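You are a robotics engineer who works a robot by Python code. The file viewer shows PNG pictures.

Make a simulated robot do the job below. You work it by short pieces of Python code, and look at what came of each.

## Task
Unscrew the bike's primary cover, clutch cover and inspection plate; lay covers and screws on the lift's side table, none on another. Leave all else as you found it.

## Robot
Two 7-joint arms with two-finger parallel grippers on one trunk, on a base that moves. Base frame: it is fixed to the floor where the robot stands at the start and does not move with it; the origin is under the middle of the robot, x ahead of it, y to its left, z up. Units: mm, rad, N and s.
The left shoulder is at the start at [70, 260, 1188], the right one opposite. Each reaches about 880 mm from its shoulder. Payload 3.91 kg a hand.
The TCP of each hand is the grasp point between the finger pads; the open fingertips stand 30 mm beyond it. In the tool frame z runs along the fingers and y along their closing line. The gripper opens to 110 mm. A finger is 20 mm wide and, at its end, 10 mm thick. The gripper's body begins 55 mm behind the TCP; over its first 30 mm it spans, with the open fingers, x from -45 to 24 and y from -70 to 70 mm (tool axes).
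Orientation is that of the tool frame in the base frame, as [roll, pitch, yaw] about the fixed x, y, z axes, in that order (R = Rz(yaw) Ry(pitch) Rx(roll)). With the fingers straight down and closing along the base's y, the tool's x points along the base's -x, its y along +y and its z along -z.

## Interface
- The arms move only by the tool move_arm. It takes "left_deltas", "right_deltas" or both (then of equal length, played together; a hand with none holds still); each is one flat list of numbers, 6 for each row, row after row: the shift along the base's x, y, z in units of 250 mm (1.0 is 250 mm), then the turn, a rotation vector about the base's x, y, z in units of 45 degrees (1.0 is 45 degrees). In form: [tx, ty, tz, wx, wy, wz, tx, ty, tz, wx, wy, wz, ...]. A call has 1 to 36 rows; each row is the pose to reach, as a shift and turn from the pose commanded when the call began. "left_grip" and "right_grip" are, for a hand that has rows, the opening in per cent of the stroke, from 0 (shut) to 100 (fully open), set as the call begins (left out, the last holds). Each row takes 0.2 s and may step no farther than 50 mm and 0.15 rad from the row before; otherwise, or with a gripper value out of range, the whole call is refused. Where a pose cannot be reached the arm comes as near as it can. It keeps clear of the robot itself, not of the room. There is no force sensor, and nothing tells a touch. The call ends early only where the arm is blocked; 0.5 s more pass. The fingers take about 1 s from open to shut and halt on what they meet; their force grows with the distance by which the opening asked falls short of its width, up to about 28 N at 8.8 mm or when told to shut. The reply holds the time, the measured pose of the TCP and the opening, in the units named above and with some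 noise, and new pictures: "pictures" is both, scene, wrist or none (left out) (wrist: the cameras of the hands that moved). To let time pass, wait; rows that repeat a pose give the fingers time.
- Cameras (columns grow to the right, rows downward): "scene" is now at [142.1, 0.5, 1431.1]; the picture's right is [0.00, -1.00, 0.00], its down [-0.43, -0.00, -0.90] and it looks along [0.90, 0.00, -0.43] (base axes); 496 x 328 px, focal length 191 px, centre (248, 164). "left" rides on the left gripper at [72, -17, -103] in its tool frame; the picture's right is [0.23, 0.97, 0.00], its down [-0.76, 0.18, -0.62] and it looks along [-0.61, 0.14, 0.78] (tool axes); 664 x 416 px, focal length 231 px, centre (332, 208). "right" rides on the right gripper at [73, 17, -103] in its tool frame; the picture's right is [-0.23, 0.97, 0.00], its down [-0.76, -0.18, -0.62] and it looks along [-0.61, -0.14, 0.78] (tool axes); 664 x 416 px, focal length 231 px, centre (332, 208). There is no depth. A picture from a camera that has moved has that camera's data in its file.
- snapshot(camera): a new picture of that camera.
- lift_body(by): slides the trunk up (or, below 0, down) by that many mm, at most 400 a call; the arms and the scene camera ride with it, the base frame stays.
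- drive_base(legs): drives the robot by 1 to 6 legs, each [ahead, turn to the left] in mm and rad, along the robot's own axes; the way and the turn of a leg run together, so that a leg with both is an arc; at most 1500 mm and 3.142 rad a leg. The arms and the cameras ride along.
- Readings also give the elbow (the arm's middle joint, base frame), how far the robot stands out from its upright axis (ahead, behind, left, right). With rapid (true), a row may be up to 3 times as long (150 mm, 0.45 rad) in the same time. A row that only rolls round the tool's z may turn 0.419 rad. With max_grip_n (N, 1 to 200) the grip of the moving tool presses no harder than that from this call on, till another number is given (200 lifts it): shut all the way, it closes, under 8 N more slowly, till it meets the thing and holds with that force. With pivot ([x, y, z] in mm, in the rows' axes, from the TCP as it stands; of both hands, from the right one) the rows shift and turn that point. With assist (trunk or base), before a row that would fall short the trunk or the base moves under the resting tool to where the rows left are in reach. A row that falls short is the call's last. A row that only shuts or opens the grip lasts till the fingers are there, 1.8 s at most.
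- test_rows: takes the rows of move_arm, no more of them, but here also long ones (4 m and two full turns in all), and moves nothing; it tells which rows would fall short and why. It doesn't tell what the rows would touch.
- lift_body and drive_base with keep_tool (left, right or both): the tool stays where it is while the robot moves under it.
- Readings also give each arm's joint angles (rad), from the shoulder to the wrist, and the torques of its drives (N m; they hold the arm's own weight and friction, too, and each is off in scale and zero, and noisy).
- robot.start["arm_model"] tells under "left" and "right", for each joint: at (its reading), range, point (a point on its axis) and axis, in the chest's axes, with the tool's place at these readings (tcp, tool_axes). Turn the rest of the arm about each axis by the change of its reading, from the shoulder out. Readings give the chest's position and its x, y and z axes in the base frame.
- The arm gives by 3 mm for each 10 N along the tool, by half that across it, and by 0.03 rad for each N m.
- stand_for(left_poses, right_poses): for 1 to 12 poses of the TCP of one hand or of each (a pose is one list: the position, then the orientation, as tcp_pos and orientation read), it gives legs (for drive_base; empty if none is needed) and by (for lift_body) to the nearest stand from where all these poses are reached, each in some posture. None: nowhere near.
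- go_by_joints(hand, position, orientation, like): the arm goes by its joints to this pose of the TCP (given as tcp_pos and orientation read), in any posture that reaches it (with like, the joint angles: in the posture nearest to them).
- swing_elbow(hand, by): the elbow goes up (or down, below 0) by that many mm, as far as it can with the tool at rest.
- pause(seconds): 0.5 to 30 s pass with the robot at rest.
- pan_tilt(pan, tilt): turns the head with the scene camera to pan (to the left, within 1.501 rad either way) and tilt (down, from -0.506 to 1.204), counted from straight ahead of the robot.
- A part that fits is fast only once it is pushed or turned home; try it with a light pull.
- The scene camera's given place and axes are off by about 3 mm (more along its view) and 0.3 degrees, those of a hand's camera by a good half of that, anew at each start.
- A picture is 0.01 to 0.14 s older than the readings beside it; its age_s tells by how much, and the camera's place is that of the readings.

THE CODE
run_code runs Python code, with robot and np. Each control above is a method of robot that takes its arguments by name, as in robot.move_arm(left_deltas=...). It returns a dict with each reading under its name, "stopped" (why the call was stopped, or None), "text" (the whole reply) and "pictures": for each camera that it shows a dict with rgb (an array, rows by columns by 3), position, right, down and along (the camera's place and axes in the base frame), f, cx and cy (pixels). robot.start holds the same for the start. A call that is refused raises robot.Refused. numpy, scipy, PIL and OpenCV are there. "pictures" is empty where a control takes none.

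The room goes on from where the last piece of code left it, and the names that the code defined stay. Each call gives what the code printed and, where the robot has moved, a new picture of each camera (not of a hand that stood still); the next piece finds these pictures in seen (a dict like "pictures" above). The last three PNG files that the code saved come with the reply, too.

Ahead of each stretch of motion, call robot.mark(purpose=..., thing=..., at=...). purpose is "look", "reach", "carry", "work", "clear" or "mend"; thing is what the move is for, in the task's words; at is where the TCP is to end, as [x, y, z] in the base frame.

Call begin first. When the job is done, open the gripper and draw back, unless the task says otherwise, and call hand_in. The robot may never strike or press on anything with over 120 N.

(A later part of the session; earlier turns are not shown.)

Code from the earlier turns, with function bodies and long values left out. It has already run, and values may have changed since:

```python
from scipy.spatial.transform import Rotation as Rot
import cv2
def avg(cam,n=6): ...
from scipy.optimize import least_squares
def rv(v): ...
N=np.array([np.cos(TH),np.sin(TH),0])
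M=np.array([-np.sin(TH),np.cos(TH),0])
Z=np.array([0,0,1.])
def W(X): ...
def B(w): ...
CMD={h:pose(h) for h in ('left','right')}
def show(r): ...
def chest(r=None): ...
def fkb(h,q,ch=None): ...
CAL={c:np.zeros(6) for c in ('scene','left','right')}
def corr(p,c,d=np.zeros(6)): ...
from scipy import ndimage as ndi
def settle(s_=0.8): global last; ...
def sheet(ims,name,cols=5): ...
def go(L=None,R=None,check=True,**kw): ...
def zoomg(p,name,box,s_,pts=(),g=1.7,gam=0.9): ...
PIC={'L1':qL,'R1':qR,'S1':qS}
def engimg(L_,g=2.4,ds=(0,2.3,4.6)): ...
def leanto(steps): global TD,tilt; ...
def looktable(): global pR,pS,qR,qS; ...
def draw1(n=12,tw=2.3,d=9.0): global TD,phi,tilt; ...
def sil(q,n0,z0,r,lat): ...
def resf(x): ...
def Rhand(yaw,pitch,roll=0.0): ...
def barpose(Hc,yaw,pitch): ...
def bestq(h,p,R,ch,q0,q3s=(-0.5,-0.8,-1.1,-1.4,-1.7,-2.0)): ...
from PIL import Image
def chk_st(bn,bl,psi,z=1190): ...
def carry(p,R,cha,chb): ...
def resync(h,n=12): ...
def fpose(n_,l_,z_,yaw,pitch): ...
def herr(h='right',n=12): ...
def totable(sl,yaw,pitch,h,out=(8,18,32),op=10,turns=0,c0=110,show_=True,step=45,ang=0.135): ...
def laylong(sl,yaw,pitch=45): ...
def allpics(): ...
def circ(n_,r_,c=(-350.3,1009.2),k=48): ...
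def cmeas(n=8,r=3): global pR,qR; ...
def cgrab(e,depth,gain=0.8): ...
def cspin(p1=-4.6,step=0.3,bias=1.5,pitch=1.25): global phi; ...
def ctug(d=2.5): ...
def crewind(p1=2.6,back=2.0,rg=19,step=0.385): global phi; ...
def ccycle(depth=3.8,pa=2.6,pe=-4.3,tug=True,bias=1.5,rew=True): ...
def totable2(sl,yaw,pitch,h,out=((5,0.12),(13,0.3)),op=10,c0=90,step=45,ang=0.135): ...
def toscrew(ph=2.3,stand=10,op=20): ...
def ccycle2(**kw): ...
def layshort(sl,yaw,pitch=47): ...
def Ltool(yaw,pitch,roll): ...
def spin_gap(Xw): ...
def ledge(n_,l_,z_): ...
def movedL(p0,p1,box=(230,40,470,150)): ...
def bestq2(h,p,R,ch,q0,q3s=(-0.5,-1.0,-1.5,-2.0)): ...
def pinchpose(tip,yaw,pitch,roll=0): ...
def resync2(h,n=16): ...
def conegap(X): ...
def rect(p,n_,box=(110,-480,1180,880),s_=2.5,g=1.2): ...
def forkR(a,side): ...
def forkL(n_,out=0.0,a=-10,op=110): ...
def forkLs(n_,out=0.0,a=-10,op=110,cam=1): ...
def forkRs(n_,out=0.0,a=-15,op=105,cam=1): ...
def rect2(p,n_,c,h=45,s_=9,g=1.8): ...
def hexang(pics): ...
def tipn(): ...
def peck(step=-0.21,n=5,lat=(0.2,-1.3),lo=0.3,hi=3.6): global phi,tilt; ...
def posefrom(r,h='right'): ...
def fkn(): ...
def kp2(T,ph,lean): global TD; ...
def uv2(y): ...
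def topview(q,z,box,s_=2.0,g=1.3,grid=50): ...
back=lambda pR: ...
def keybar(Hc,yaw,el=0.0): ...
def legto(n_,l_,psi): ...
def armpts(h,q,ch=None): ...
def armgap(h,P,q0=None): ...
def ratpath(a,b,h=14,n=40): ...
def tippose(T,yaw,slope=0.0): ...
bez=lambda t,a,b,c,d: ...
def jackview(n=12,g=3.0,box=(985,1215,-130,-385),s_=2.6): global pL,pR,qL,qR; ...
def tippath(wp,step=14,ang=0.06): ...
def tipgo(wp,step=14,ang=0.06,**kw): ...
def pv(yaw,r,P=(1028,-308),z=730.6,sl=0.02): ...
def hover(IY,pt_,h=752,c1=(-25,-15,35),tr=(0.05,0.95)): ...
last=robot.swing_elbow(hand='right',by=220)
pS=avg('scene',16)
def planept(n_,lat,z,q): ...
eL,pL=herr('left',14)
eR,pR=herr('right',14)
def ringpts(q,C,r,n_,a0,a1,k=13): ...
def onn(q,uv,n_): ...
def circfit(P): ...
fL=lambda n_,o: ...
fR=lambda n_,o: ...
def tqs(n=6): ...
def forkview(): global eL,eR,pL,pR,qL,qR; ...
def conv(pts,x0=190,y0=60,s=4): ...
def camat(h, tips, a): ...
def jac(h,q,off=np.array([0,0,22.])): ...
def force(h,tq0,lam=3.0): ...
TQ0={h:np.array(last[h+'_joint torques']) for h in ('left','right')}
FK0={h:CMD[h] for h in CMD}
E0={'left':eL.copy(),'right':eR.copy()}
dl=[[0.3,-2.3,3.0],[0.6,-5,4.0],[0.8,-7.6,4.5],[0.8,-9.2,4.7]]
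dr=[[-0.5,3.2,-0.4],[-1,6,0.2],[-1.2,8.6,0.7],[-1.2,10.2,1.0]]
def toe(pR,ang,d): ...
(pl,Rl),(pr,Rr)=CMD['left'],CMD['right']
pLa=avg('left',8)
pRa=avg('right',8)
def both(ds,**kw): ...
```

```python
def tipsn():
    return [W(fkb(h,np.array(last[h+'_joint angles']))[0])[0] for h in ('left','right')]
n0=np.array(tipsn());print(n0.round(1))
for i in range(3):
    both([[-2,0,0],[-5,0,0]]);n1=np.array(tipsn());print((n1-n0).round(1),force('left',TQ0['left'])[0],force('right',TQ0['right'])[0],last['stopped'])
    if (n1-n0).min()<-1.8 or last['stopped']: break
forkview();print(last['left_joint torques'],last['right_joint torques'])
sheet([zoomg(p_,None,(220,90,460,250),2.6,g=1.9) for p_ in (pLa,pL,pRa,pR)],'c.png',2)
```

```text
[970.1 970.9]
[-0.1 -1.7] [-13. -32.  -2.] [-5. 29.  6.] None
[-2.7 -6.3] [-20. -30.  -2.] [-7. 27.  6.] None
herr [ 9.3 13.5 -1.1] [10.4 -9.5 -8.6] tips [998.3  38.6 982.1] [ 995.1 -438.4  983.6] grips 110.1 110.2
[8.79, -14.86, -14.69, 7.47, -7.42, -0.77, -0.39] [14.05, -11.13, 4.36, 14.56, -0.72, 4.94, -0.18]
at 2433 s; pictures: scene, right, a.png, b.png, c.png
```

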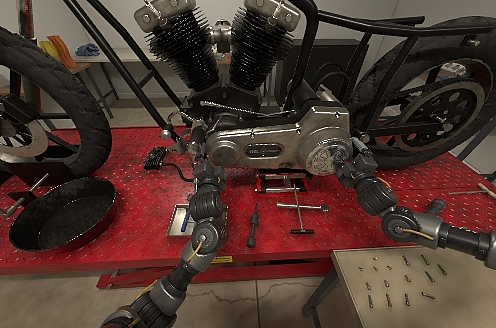

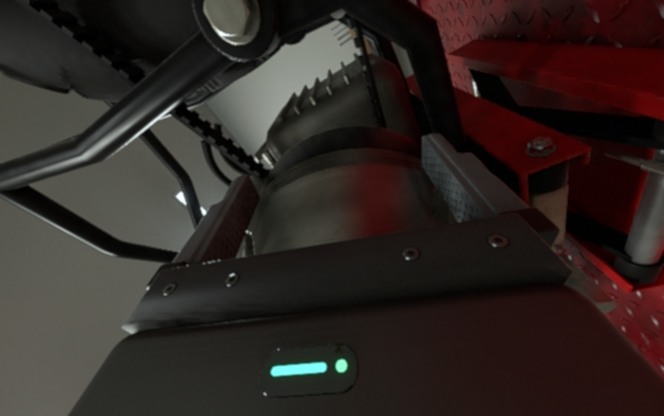

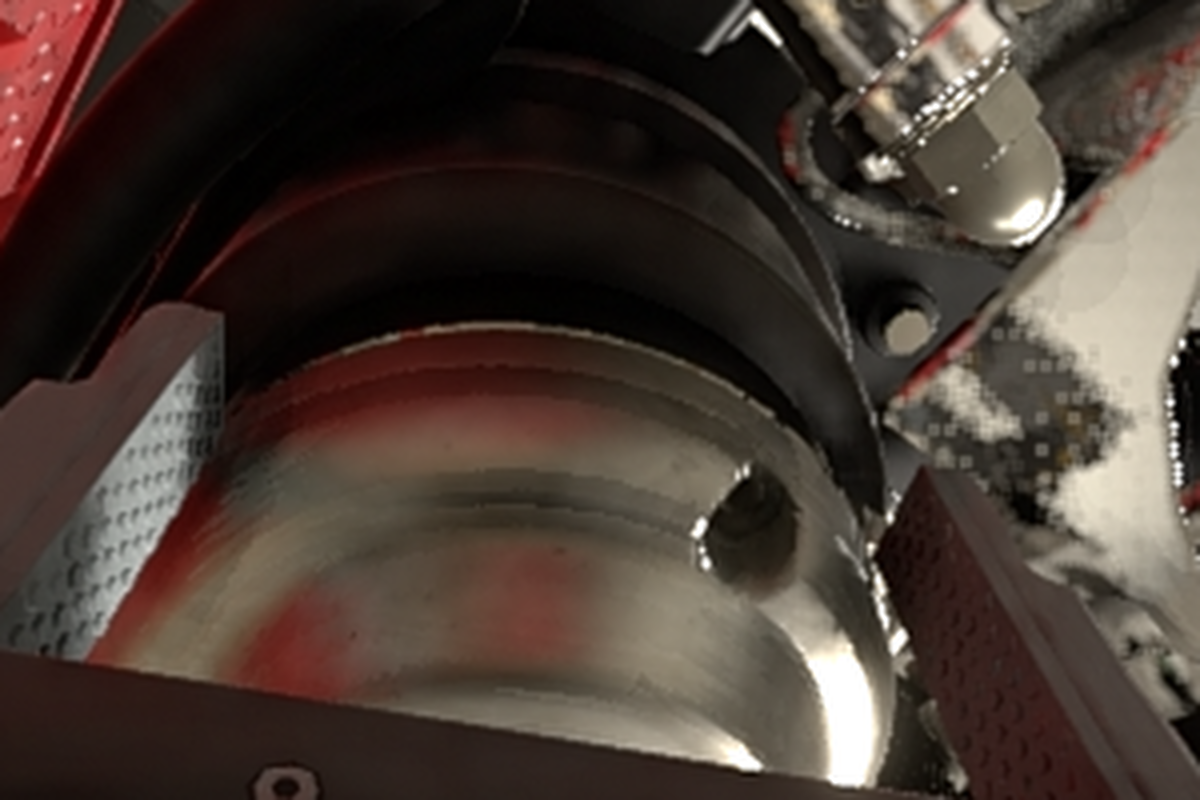

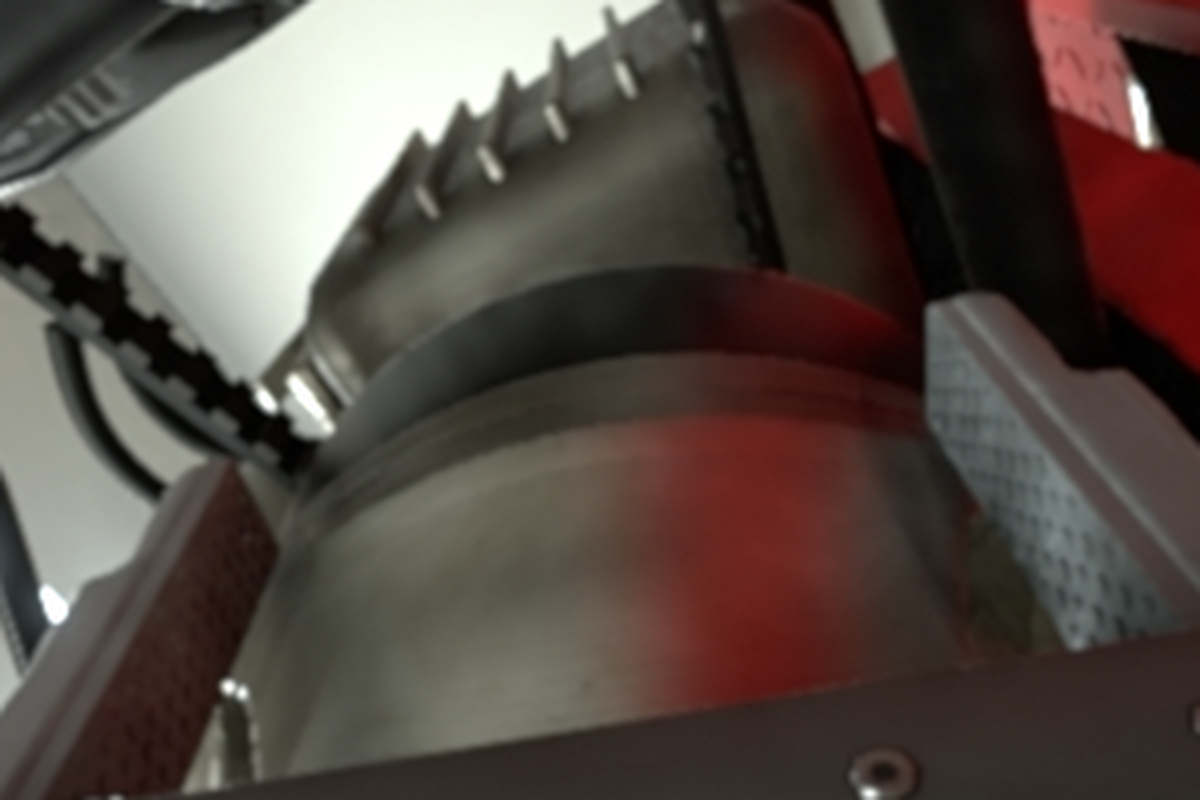

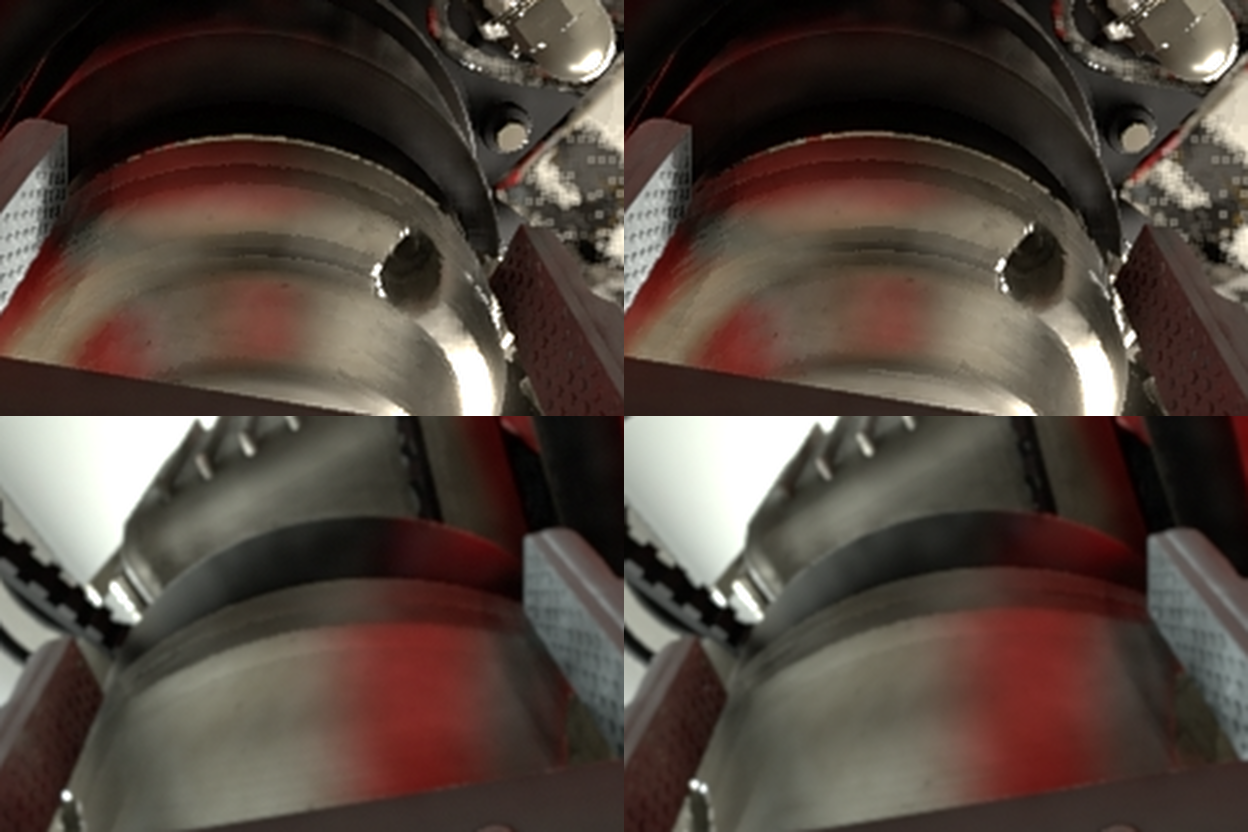

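```python
pS2=avg('scene',30)
def shift2(a,b,box):
    x0,y0,x1,y1=box;f=lambda p:cv2.GaussianBlur(np.asarray(p['rgb'],np.float32).mean(2),(0,0),0.7)
    A,Bm=f(a),f(b);A=A-cv2.GaussianBlur(A,(0,0),4);Bm=Bm-cv2.GaussianBlur(Bm,(0,0),4);yy,xx=np.mgrid[y0:y1,x0:x1].astype(float)
    r=least_squares(lambda x:(ndi.map_coordinates(Bm,[yy+x[1],xx+x[0]],order=3,prefilter=False)-x[2]*ndi.map_coordinates(A,[yy,xx],order=3,prefilter=False)).ravel(),[0,0,1.0],loss='soft_l1',f_scale=3);return r.x.round(2)
for nm,box in (('plate',(244,143,282,160)),('top edge',(215,124,300,136)),('ear',(308,100,348,120)),('disc',(308,146,332,170)),('engine',(205,20,300,95)),('jack',(254,170,312,192)),('frame',(300,60,380,98))):
    print(nm,shift2(pS,pS2,box))
sheet([zoomg(p_,None,(190,90,370,190),6,g=1.2) for p_ in (pS,pS2)],'a.png',1)
```

```text
plate [0.12 0.13 0.97]
top edge [-0.    0.    0.99]
ear [ 0.79 -0.24  0.97]
disc [0.01 0.17 0.82]
engine [ 0.   -1.36  0.91]
jack [0.09 0.05 0.98]
frame [ 0.8  -0.75  0.98]
at 2433 s; pictures: a.png
```

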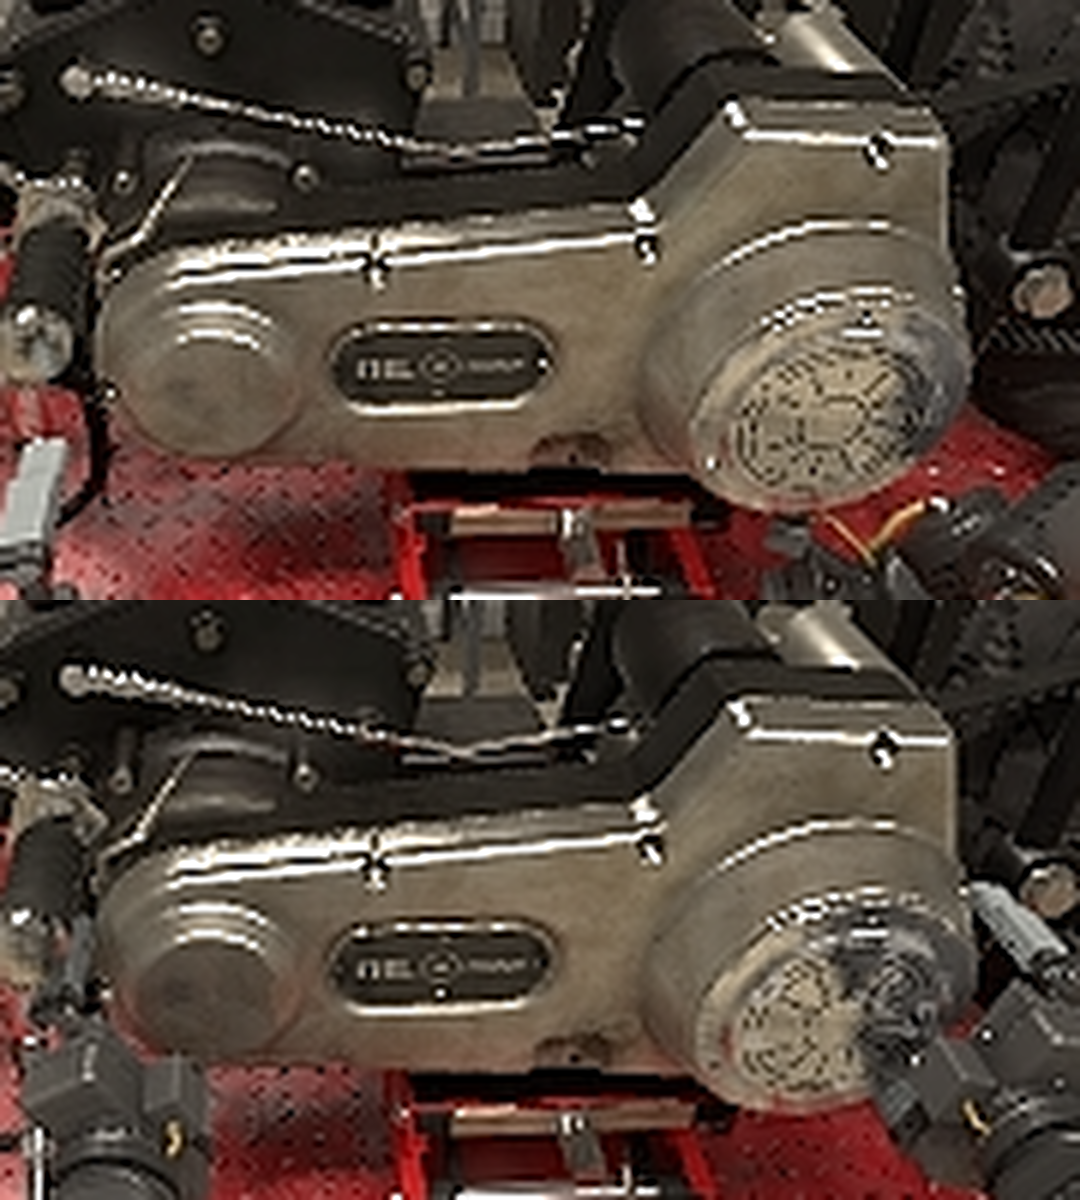

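```python
def st(tag=''):
    o=[]
    for h in ('left','right'):
        t,R,_=fkb(h,np.array(last[h+'_joint angles']));o.append((W(t+30*R[:,2]).round(1).tolist(),'yaw %.3f pit %.3f'%(R[:,2]@M,R[2,2]),force(h,TQ0[h])[0].tolist()))
    print(tag,last['time'],last['stopped'],o[0],o[1],'chest',W(chest()[0]).round(1))
st('now')
robot.mark(purpose='mend',thing='primary cover: grip anew, deeper',at=[float(x) for x in FK0['right'][0]+B([5,8,1])])
mv=lambda h,d,ang=0.0: toe(FK0[h],ang,d)
# FK0: the unloaded poses, 4.5 mm out, fingertips at the rim
go(L=[mv('left',d,a) for d,a in (([-9,-14,5.5],-0.02),([-4,-7,4.5],-0.01),([-2,-2.5,2.5],0),([3,-1.5,2],0),([7,-1.5,2],0))],R=[mv('right',d,a) for d,a in (([-11,17,3.5],0.02),([-7,10,2.5],0.01),([-4,5,2],0),([0,4,2],0),([3.2,4,2],0))],quiet=True);st('deeper')
go(L=[mv('left',d) for d in ([7,-6,4],[7,-13,5.2],[7,-20,6],[7,-25,6.5])],R=[mv('right',d) for d in ([3.2,9,2.5],[3.2,17,3.5],[3.2,24,4.5],[3.2,29.5,5.5])],quiet=True);settle(0.5);st('clamped')
forkview();print(last['left_joint torques'],last['right_joint torques']);pLa,pRa=pL,pR
```

```text
now 2433.0 None ([997.4, 38.9, 981.9], 'yaw 0.013 pit -0.006', [-20.0, -30.0, -2.0]) ([994.6, -438.2, 984.0], 'yaw -0.014 pit -0.013', [-7.0, 27.0, 6.0]) chest [ 324.8  -53.  1193.3]
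deeper 2434.4 None ([1007.3, 41.3, 979.1], 'yaw -0.002 pit -0.002', [1.0, 0.0, 1.0]) ([1004.8, -444.7, 987.0], 'yaw 0.001 pit 0.002', [-1.0, -0.0, 0.0]) chest [ 318.1  -52.7 1194.4]
clamped 2435.9 None ([1007.4, 39.1, 980.8], 'yaw 0.031 pit -0.012', [7.0, -48.0, 7.0]) ([1004.3, -441.5, 986.6], 'yaw -0.041 pit -0.010', [8.0, 45.0, 9.0]) chest [ 318.3  -53.1 1194.3]
herr [-2.3 19.8 -2.1] [ -0.1 -18.7  -6.6] tips [1009.9   37.8  981.2] [1005.4 -440.1  986.4] grips 110.1 110.1
[20.85, -21.88, -18.44, 7.88, -11.65, 0.07, -0.09] [17.74, -24.96, 5.77, 19.82, -1.85, 7.43, 0.53]
at 2436 s; pictures: scene, right, left, a.png, b.png
```

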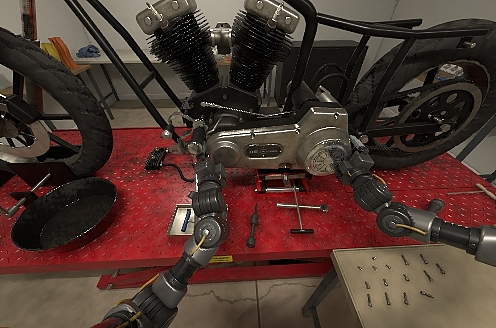

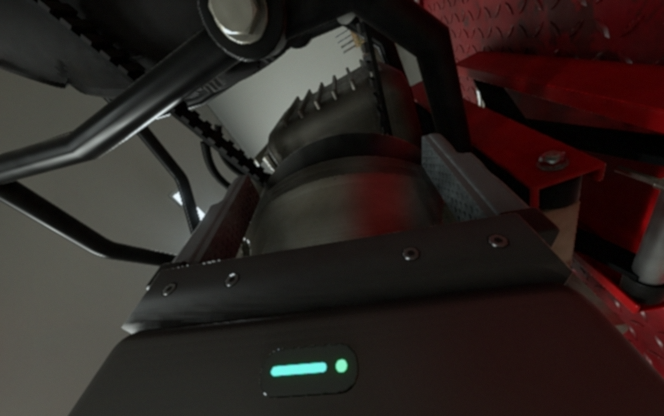

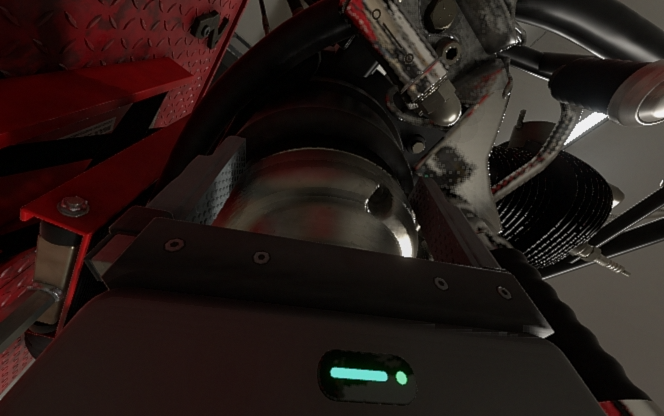

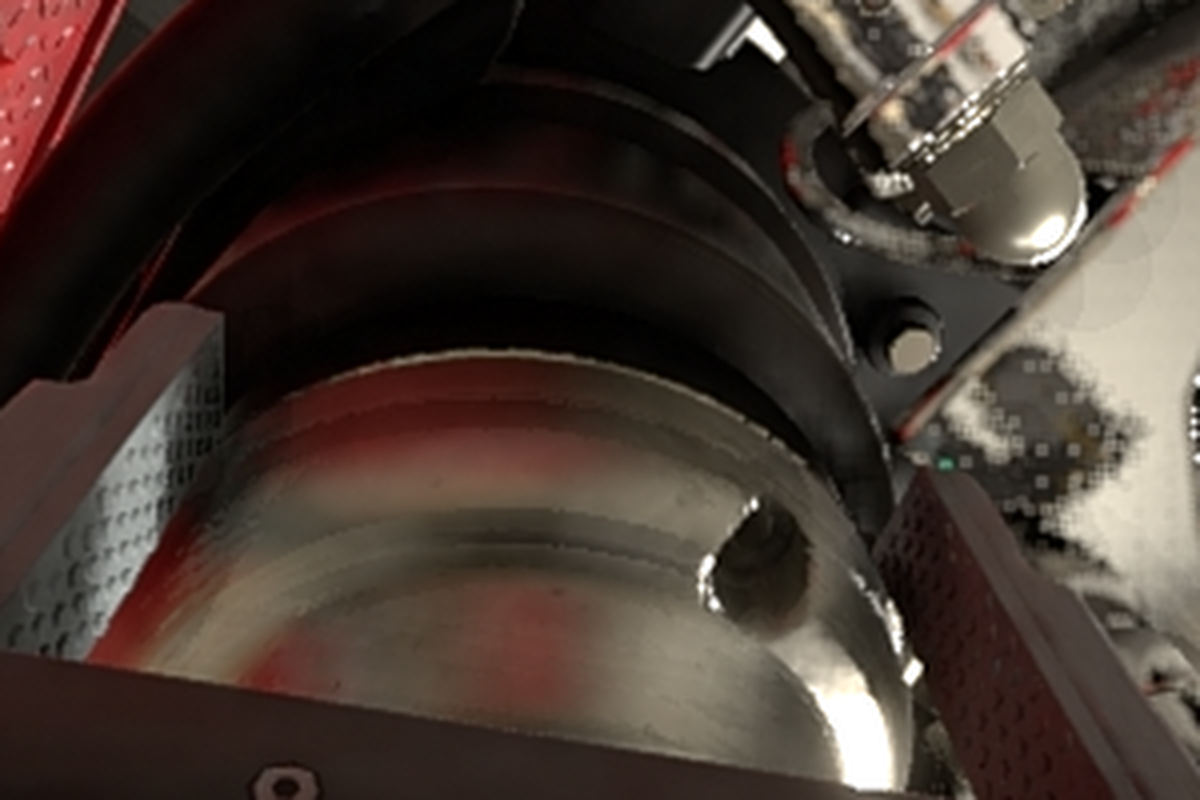

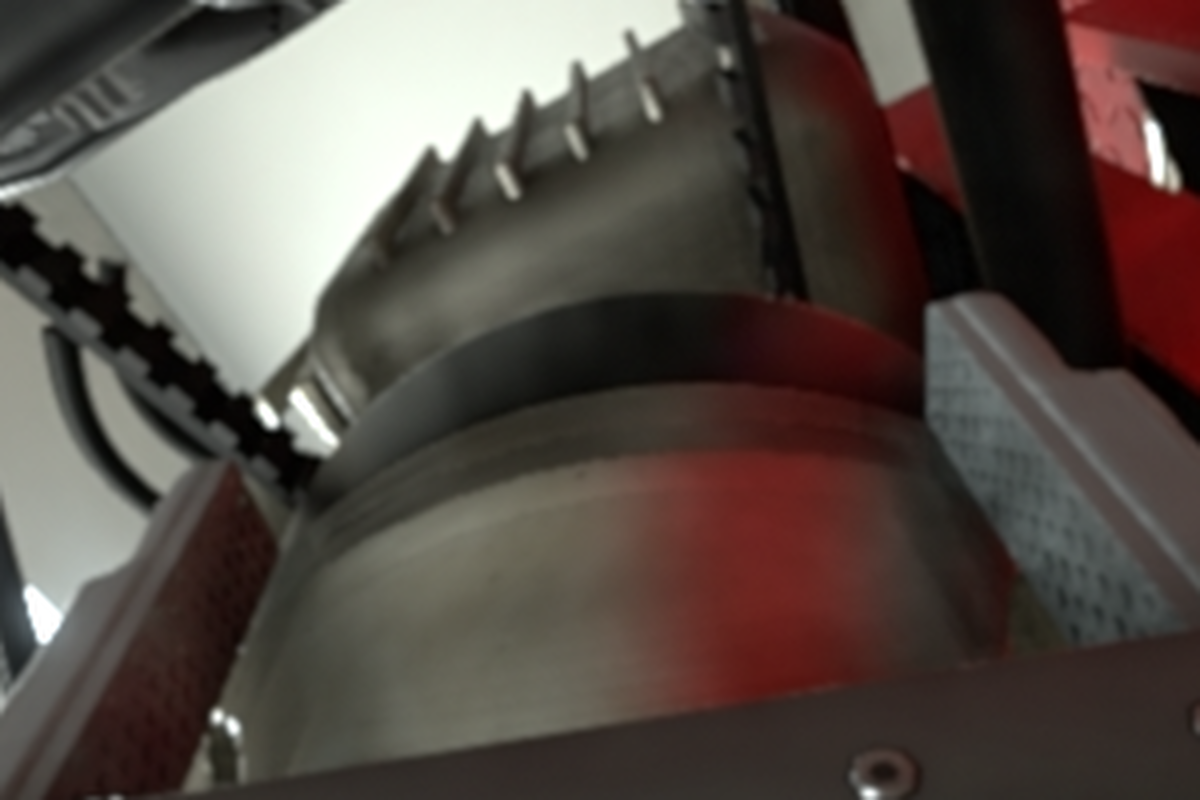

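```python
robot.mark(purpose='work',thing='primary cover: pull it off its seat',at=[float(x) for x in CMD['right'][0]-90*N])
def pull(dl,dr,n=2):
    (pl,Rl),(pr,Rr)=CMD['left'],CMD['right'];ts=np.linspace(0,1,n+1)[1:]
    go(L=[(pl+B(dl)*t,Rl) for t in ts],R=[(pr+B(dr)*t,Rr) for t in ts],quiet=True)
n0=np.array(tipsn())
for dl,dr,n_ in (([-14,0,1],[-11,0,1],4),([-5,0,0],[-4,0,0],2),([-4,0,0],[-4,0,0],2),([-4,0,0],[-4,0,0],2)):
    pull(dl,dr,n_);st();n1=np.array(tipsn())
    if (n1-n0).min()<-2.2 or last['stopped']: break
forkview();sheet([zoomg(p_,None,(220,90,460,250),2.6,g=1.9) for p_ in (pLa,pL,pRa,pR)],'c.png',2)
```

```text
2437.0 None ([1007.3, 39.5, 980.1], 'yaw 0.038 pit -0.016', [-19.0, -47.0, 1.0]) ([1004.2, -440.8, 985.0], 'yaw -0.045 pit -0.013', [-8.0, 45.0, 9.0]) chest [ 324.6  -53.3 1193.9]
 2437.8 None ([1007.6, 39.0, 980.3], 'yaw 0.039 pit -0.019', [-28.0, -48.0, -1.0]) ([1004.3, -441.0, 985.5], 'yaw -0.048 pit -0.013', [-8.0, 44.0, 5.0]) chest [ 327.2  -52.6 1194.8]
 2438.6 None ([1005.3, 38.8, 979.8], 'yaw 0.039 pit -0.025', [-31.0, -46.0, -2.0]) ([1003.9, -440.7, 985.9], 'yaw -0.050 pit -0.010', [-15.0, 43.0, 7.0]) chest [ 330.   -53.  1194.6]
 2439.5 None ([987.5, 40.4, 976.2], 'yaw 0.041 pit -0.019', [-4.0, -48.0, 9.0]) ([987.8, -439.3, 982.8], 'yaw -0.048 pit -0.004', [2.0, 46.0, 14.0]) chest [ 324.3  -52.1 1194.2]
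herr [ 2.5 18.8 -5.7] [  4.4 -19.8 -13.1] tips [987.7  36.9 978.7] [ 986.9 -441.1  980.8] grips 110.0 110.1
at 2440 s; pictures: scene, right, left, a.png, b.png, c.png
```

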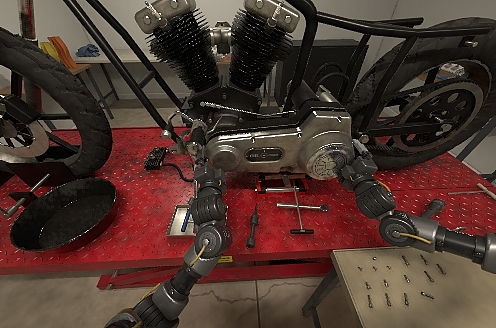

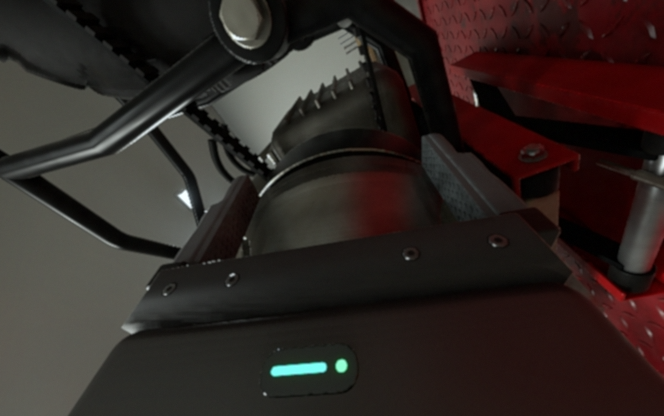

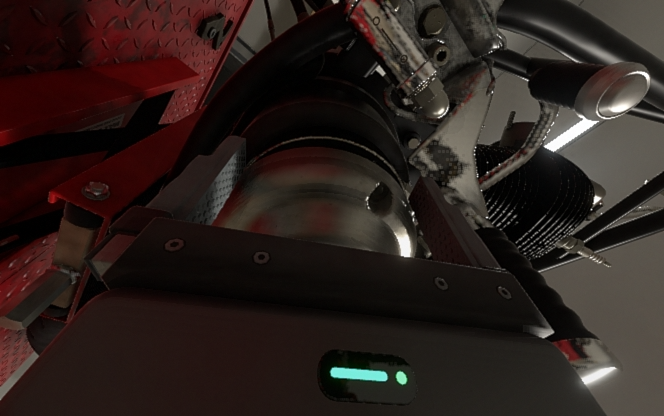

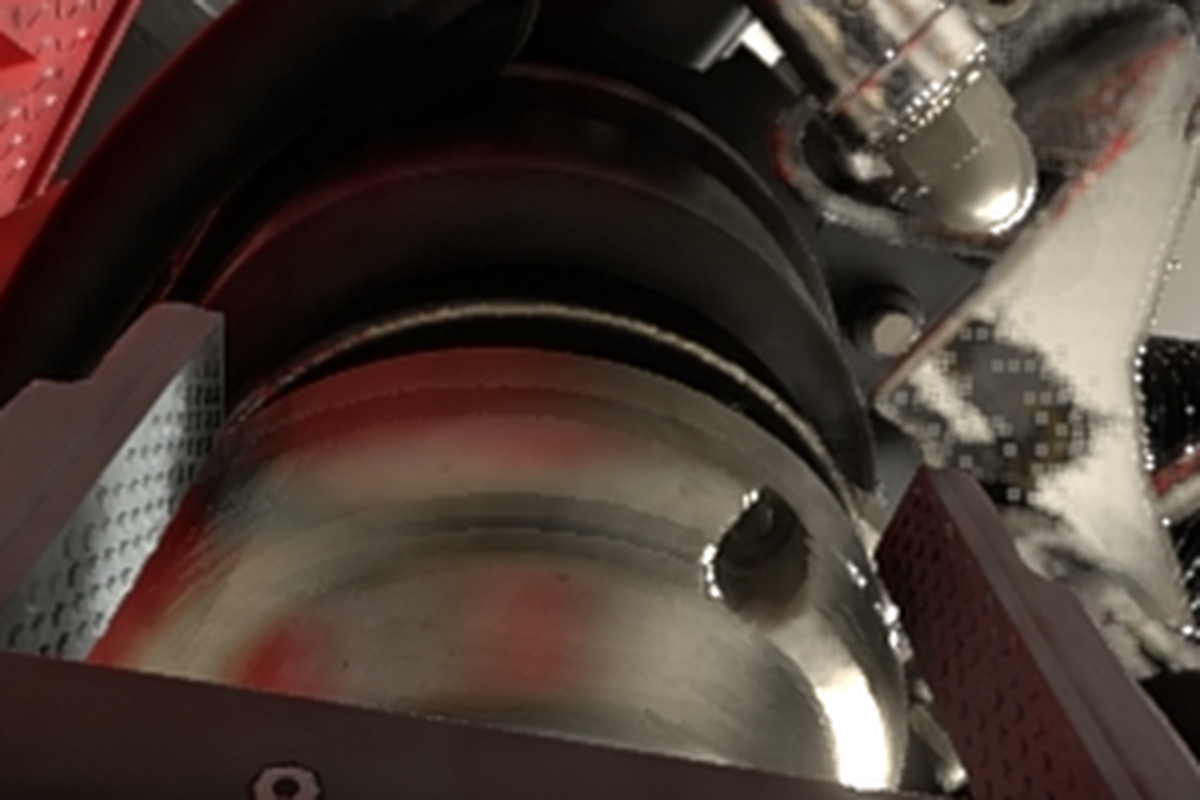

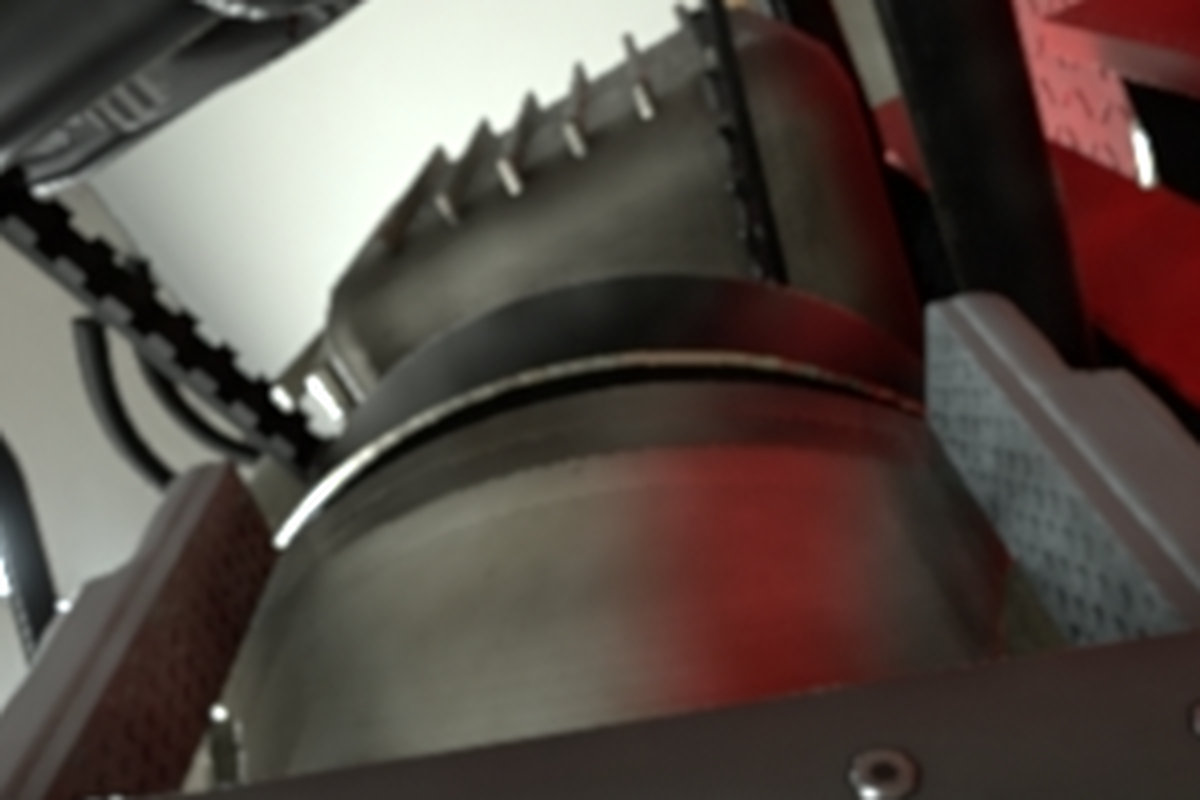

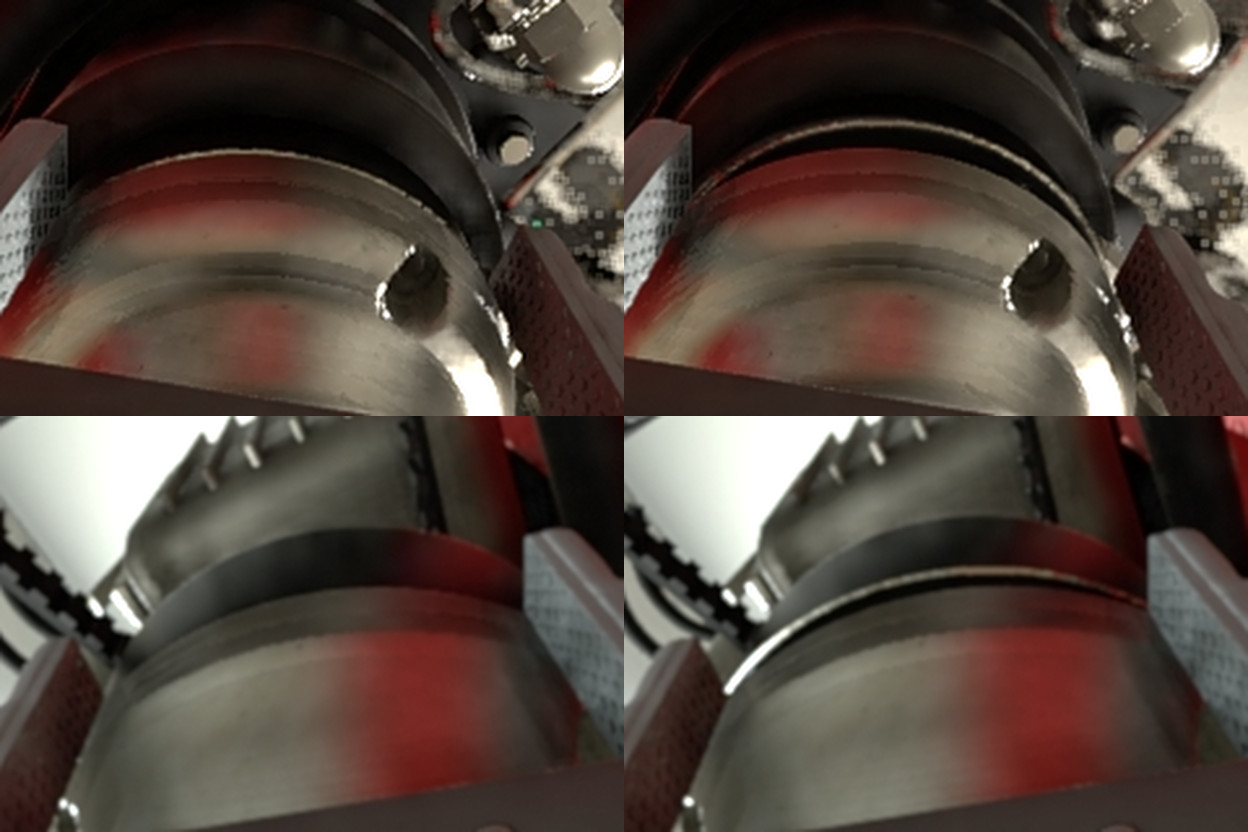

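```python
pLb,pRb=pL,pR
robot.mark(purpose='carry',thing='primary cover',at=[float(x) for x in CMD['right'][0]-85*N])
(pl,Rl),(pr,Rr)=CMD['left'],CMD['right'];ss=((0.5,2),(0.9,7),(1,16),(1,27),(1,36),(1,40))
go(L=[(pl+B([-d,0,4*u]),Rl) for u,d in ss],R=[(pr+B([-d,0,5*u]),Rr) for u,d in ss],quiet=True);st()
forkview();sheet([zoomg(p_,None,(220,90,460,250),2.6,g=1.9) for p_ in (pLb,pL,pRb,pR)],'c.png',2)
pS=avg('scene',10);zoomg(pS,'a.png',(180,80,380,210),6,g=1.3)
```

```text
2441.6 None ([943.5, 38.2, 982.0], 'yaw 0.043 pit -0.016', [-3.0, -53.0, 6.0]) ([945.0, -442.1, 989.4], 'yaw -0.050 pit -0.001', [4.0, 48.0, 15.0]) chest [ 321.2  -54.  1191.5]
herr [-0.8 19.2 -6. ] [  3.1 -17.3 -10.1] tips [944.3  37.3 982.4] [ 945.6 -438.7  988.9] grips 110.0 110.1
at 2442 s; pictures: scene, right, left, b.png, c.png, a.png
```

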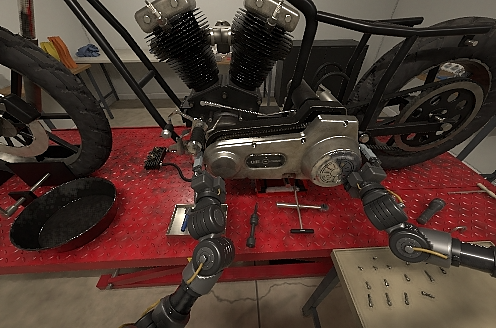

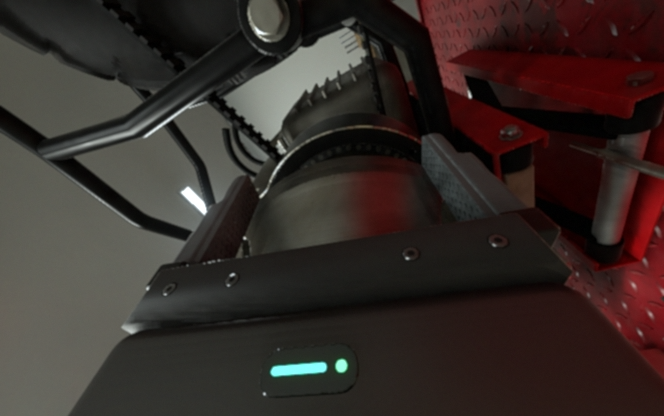

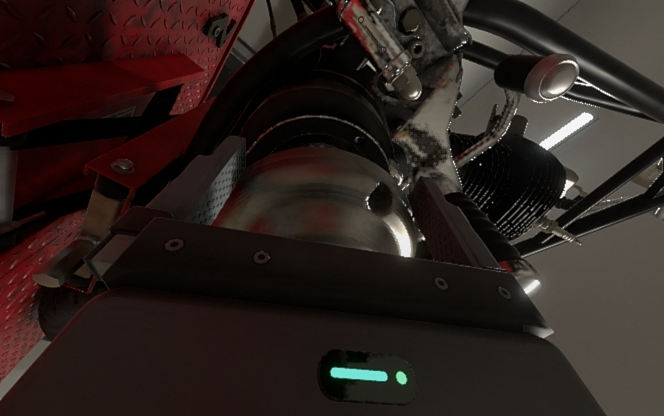

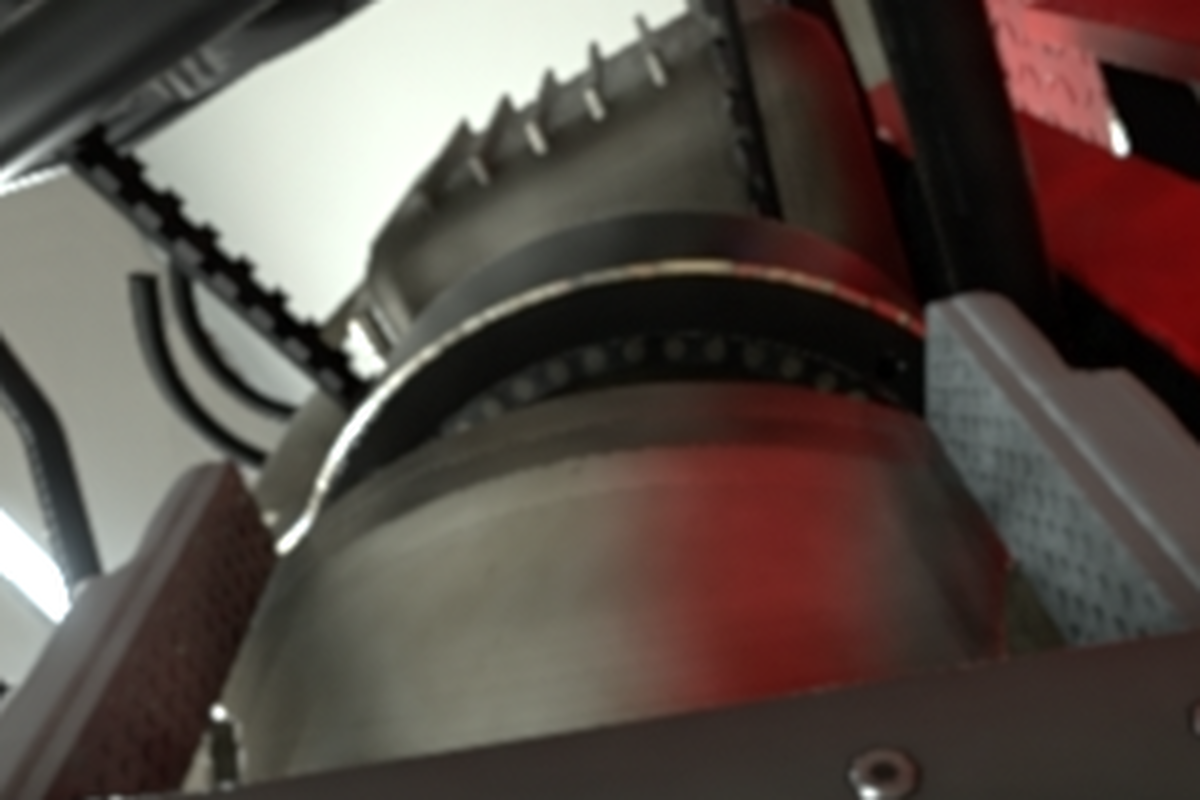

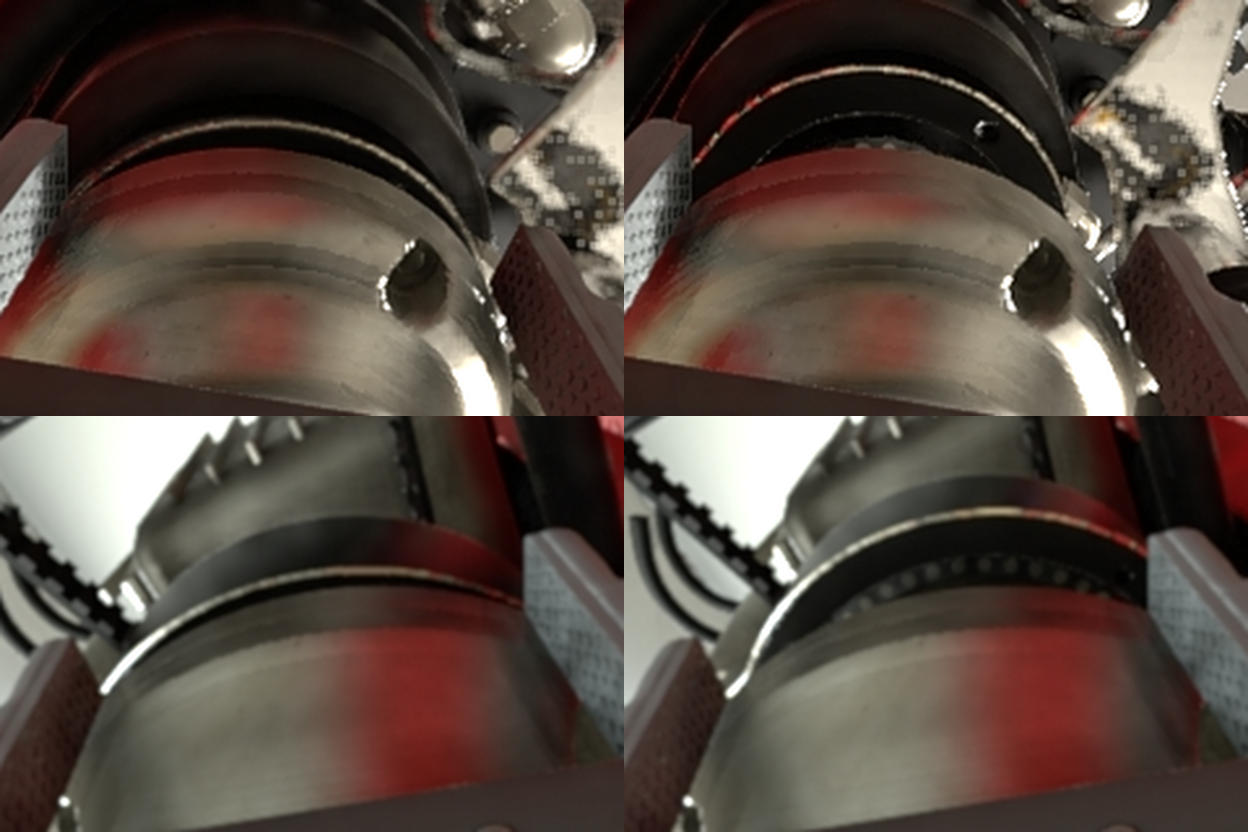

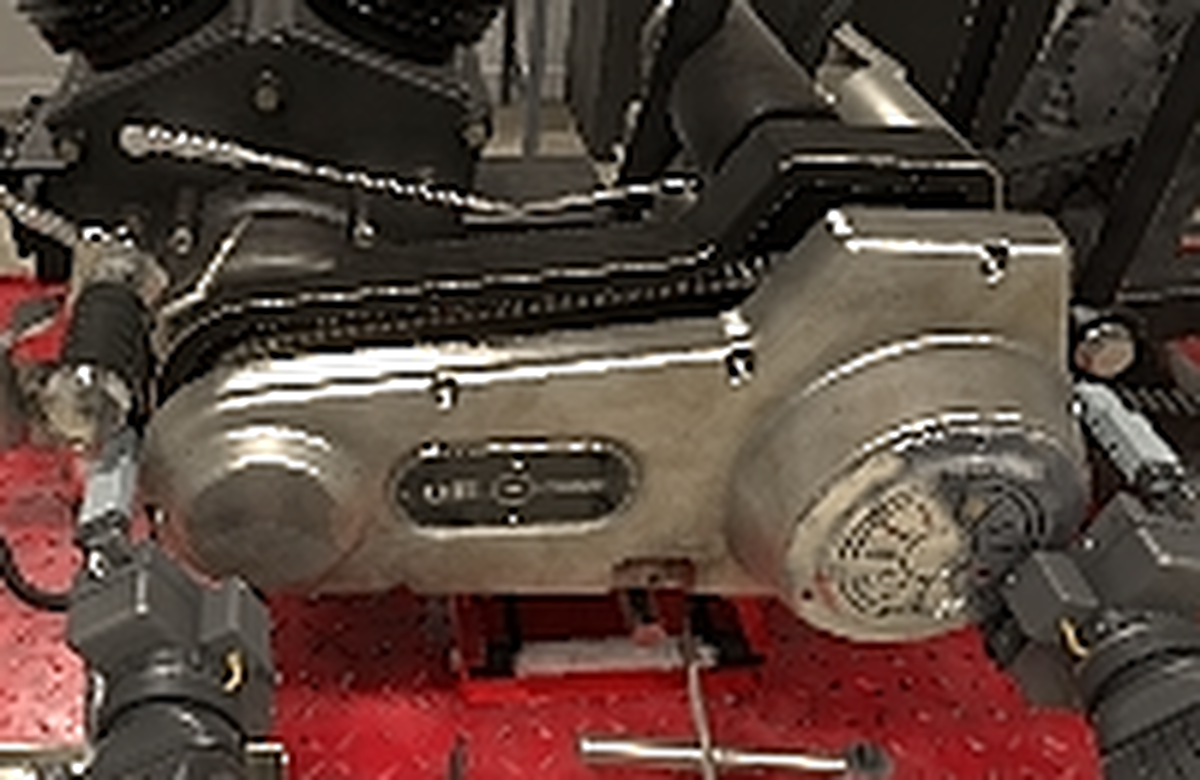

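```python
both([[-5,0,-0.5],[-14,0,-1.5],[-24,0,-2.5],[-30,0,-3]]);st();print(np.round(last['left_joint angles'],2),np.round(last['right_joint angles'],2),last['head pan, tilt'],last['stands out'])
HP0=last['head pan, tilt']
robot.mark(purpose='look',thing='floor beside the side table',at=[float(x) for x in CMD['right'][0]])
last=robot.pan_tilt(pan=-1.5,tilt=0.62);pS=avg('scene',8);qS=corr(pS,CAL['scene']);PIC['Sright']=qS
Image.fromarray(cv2.resize(np.asarray(pS['rgb']).astype(np.uint8),None,fx=2.5,fy=2.5,interpolation=cv2.INTER_CUBIC)).save('a.png')
Image.fromarray(topview(qS,0,(-900,900,0,-2000),0.55,grid=200)).save('b.png')
```

```text
2442.9 None ([914.3, 37.7, 979.5], 'yaw 0.041 pit -0.016', [-8.0, -56.0, 4.0]) ([915.0, -442.6, 987.5], 'yaw -0.051 pit 0.000', [5.0, 48.0, 13.0]) chest [ 321.1  -54.1 1191.5]
[ 0.16 -0.05 -0.68  2.13  1.   -0.51 -1.63] [ 0.91  1.   -1.63  2.06  1.03 -0.7  -0.58] [0.052, 0.721] [635.0, 284.0, 324.0, 631.0]
at 2445 s; pictures: scene, right, left, a.png, b.png
```

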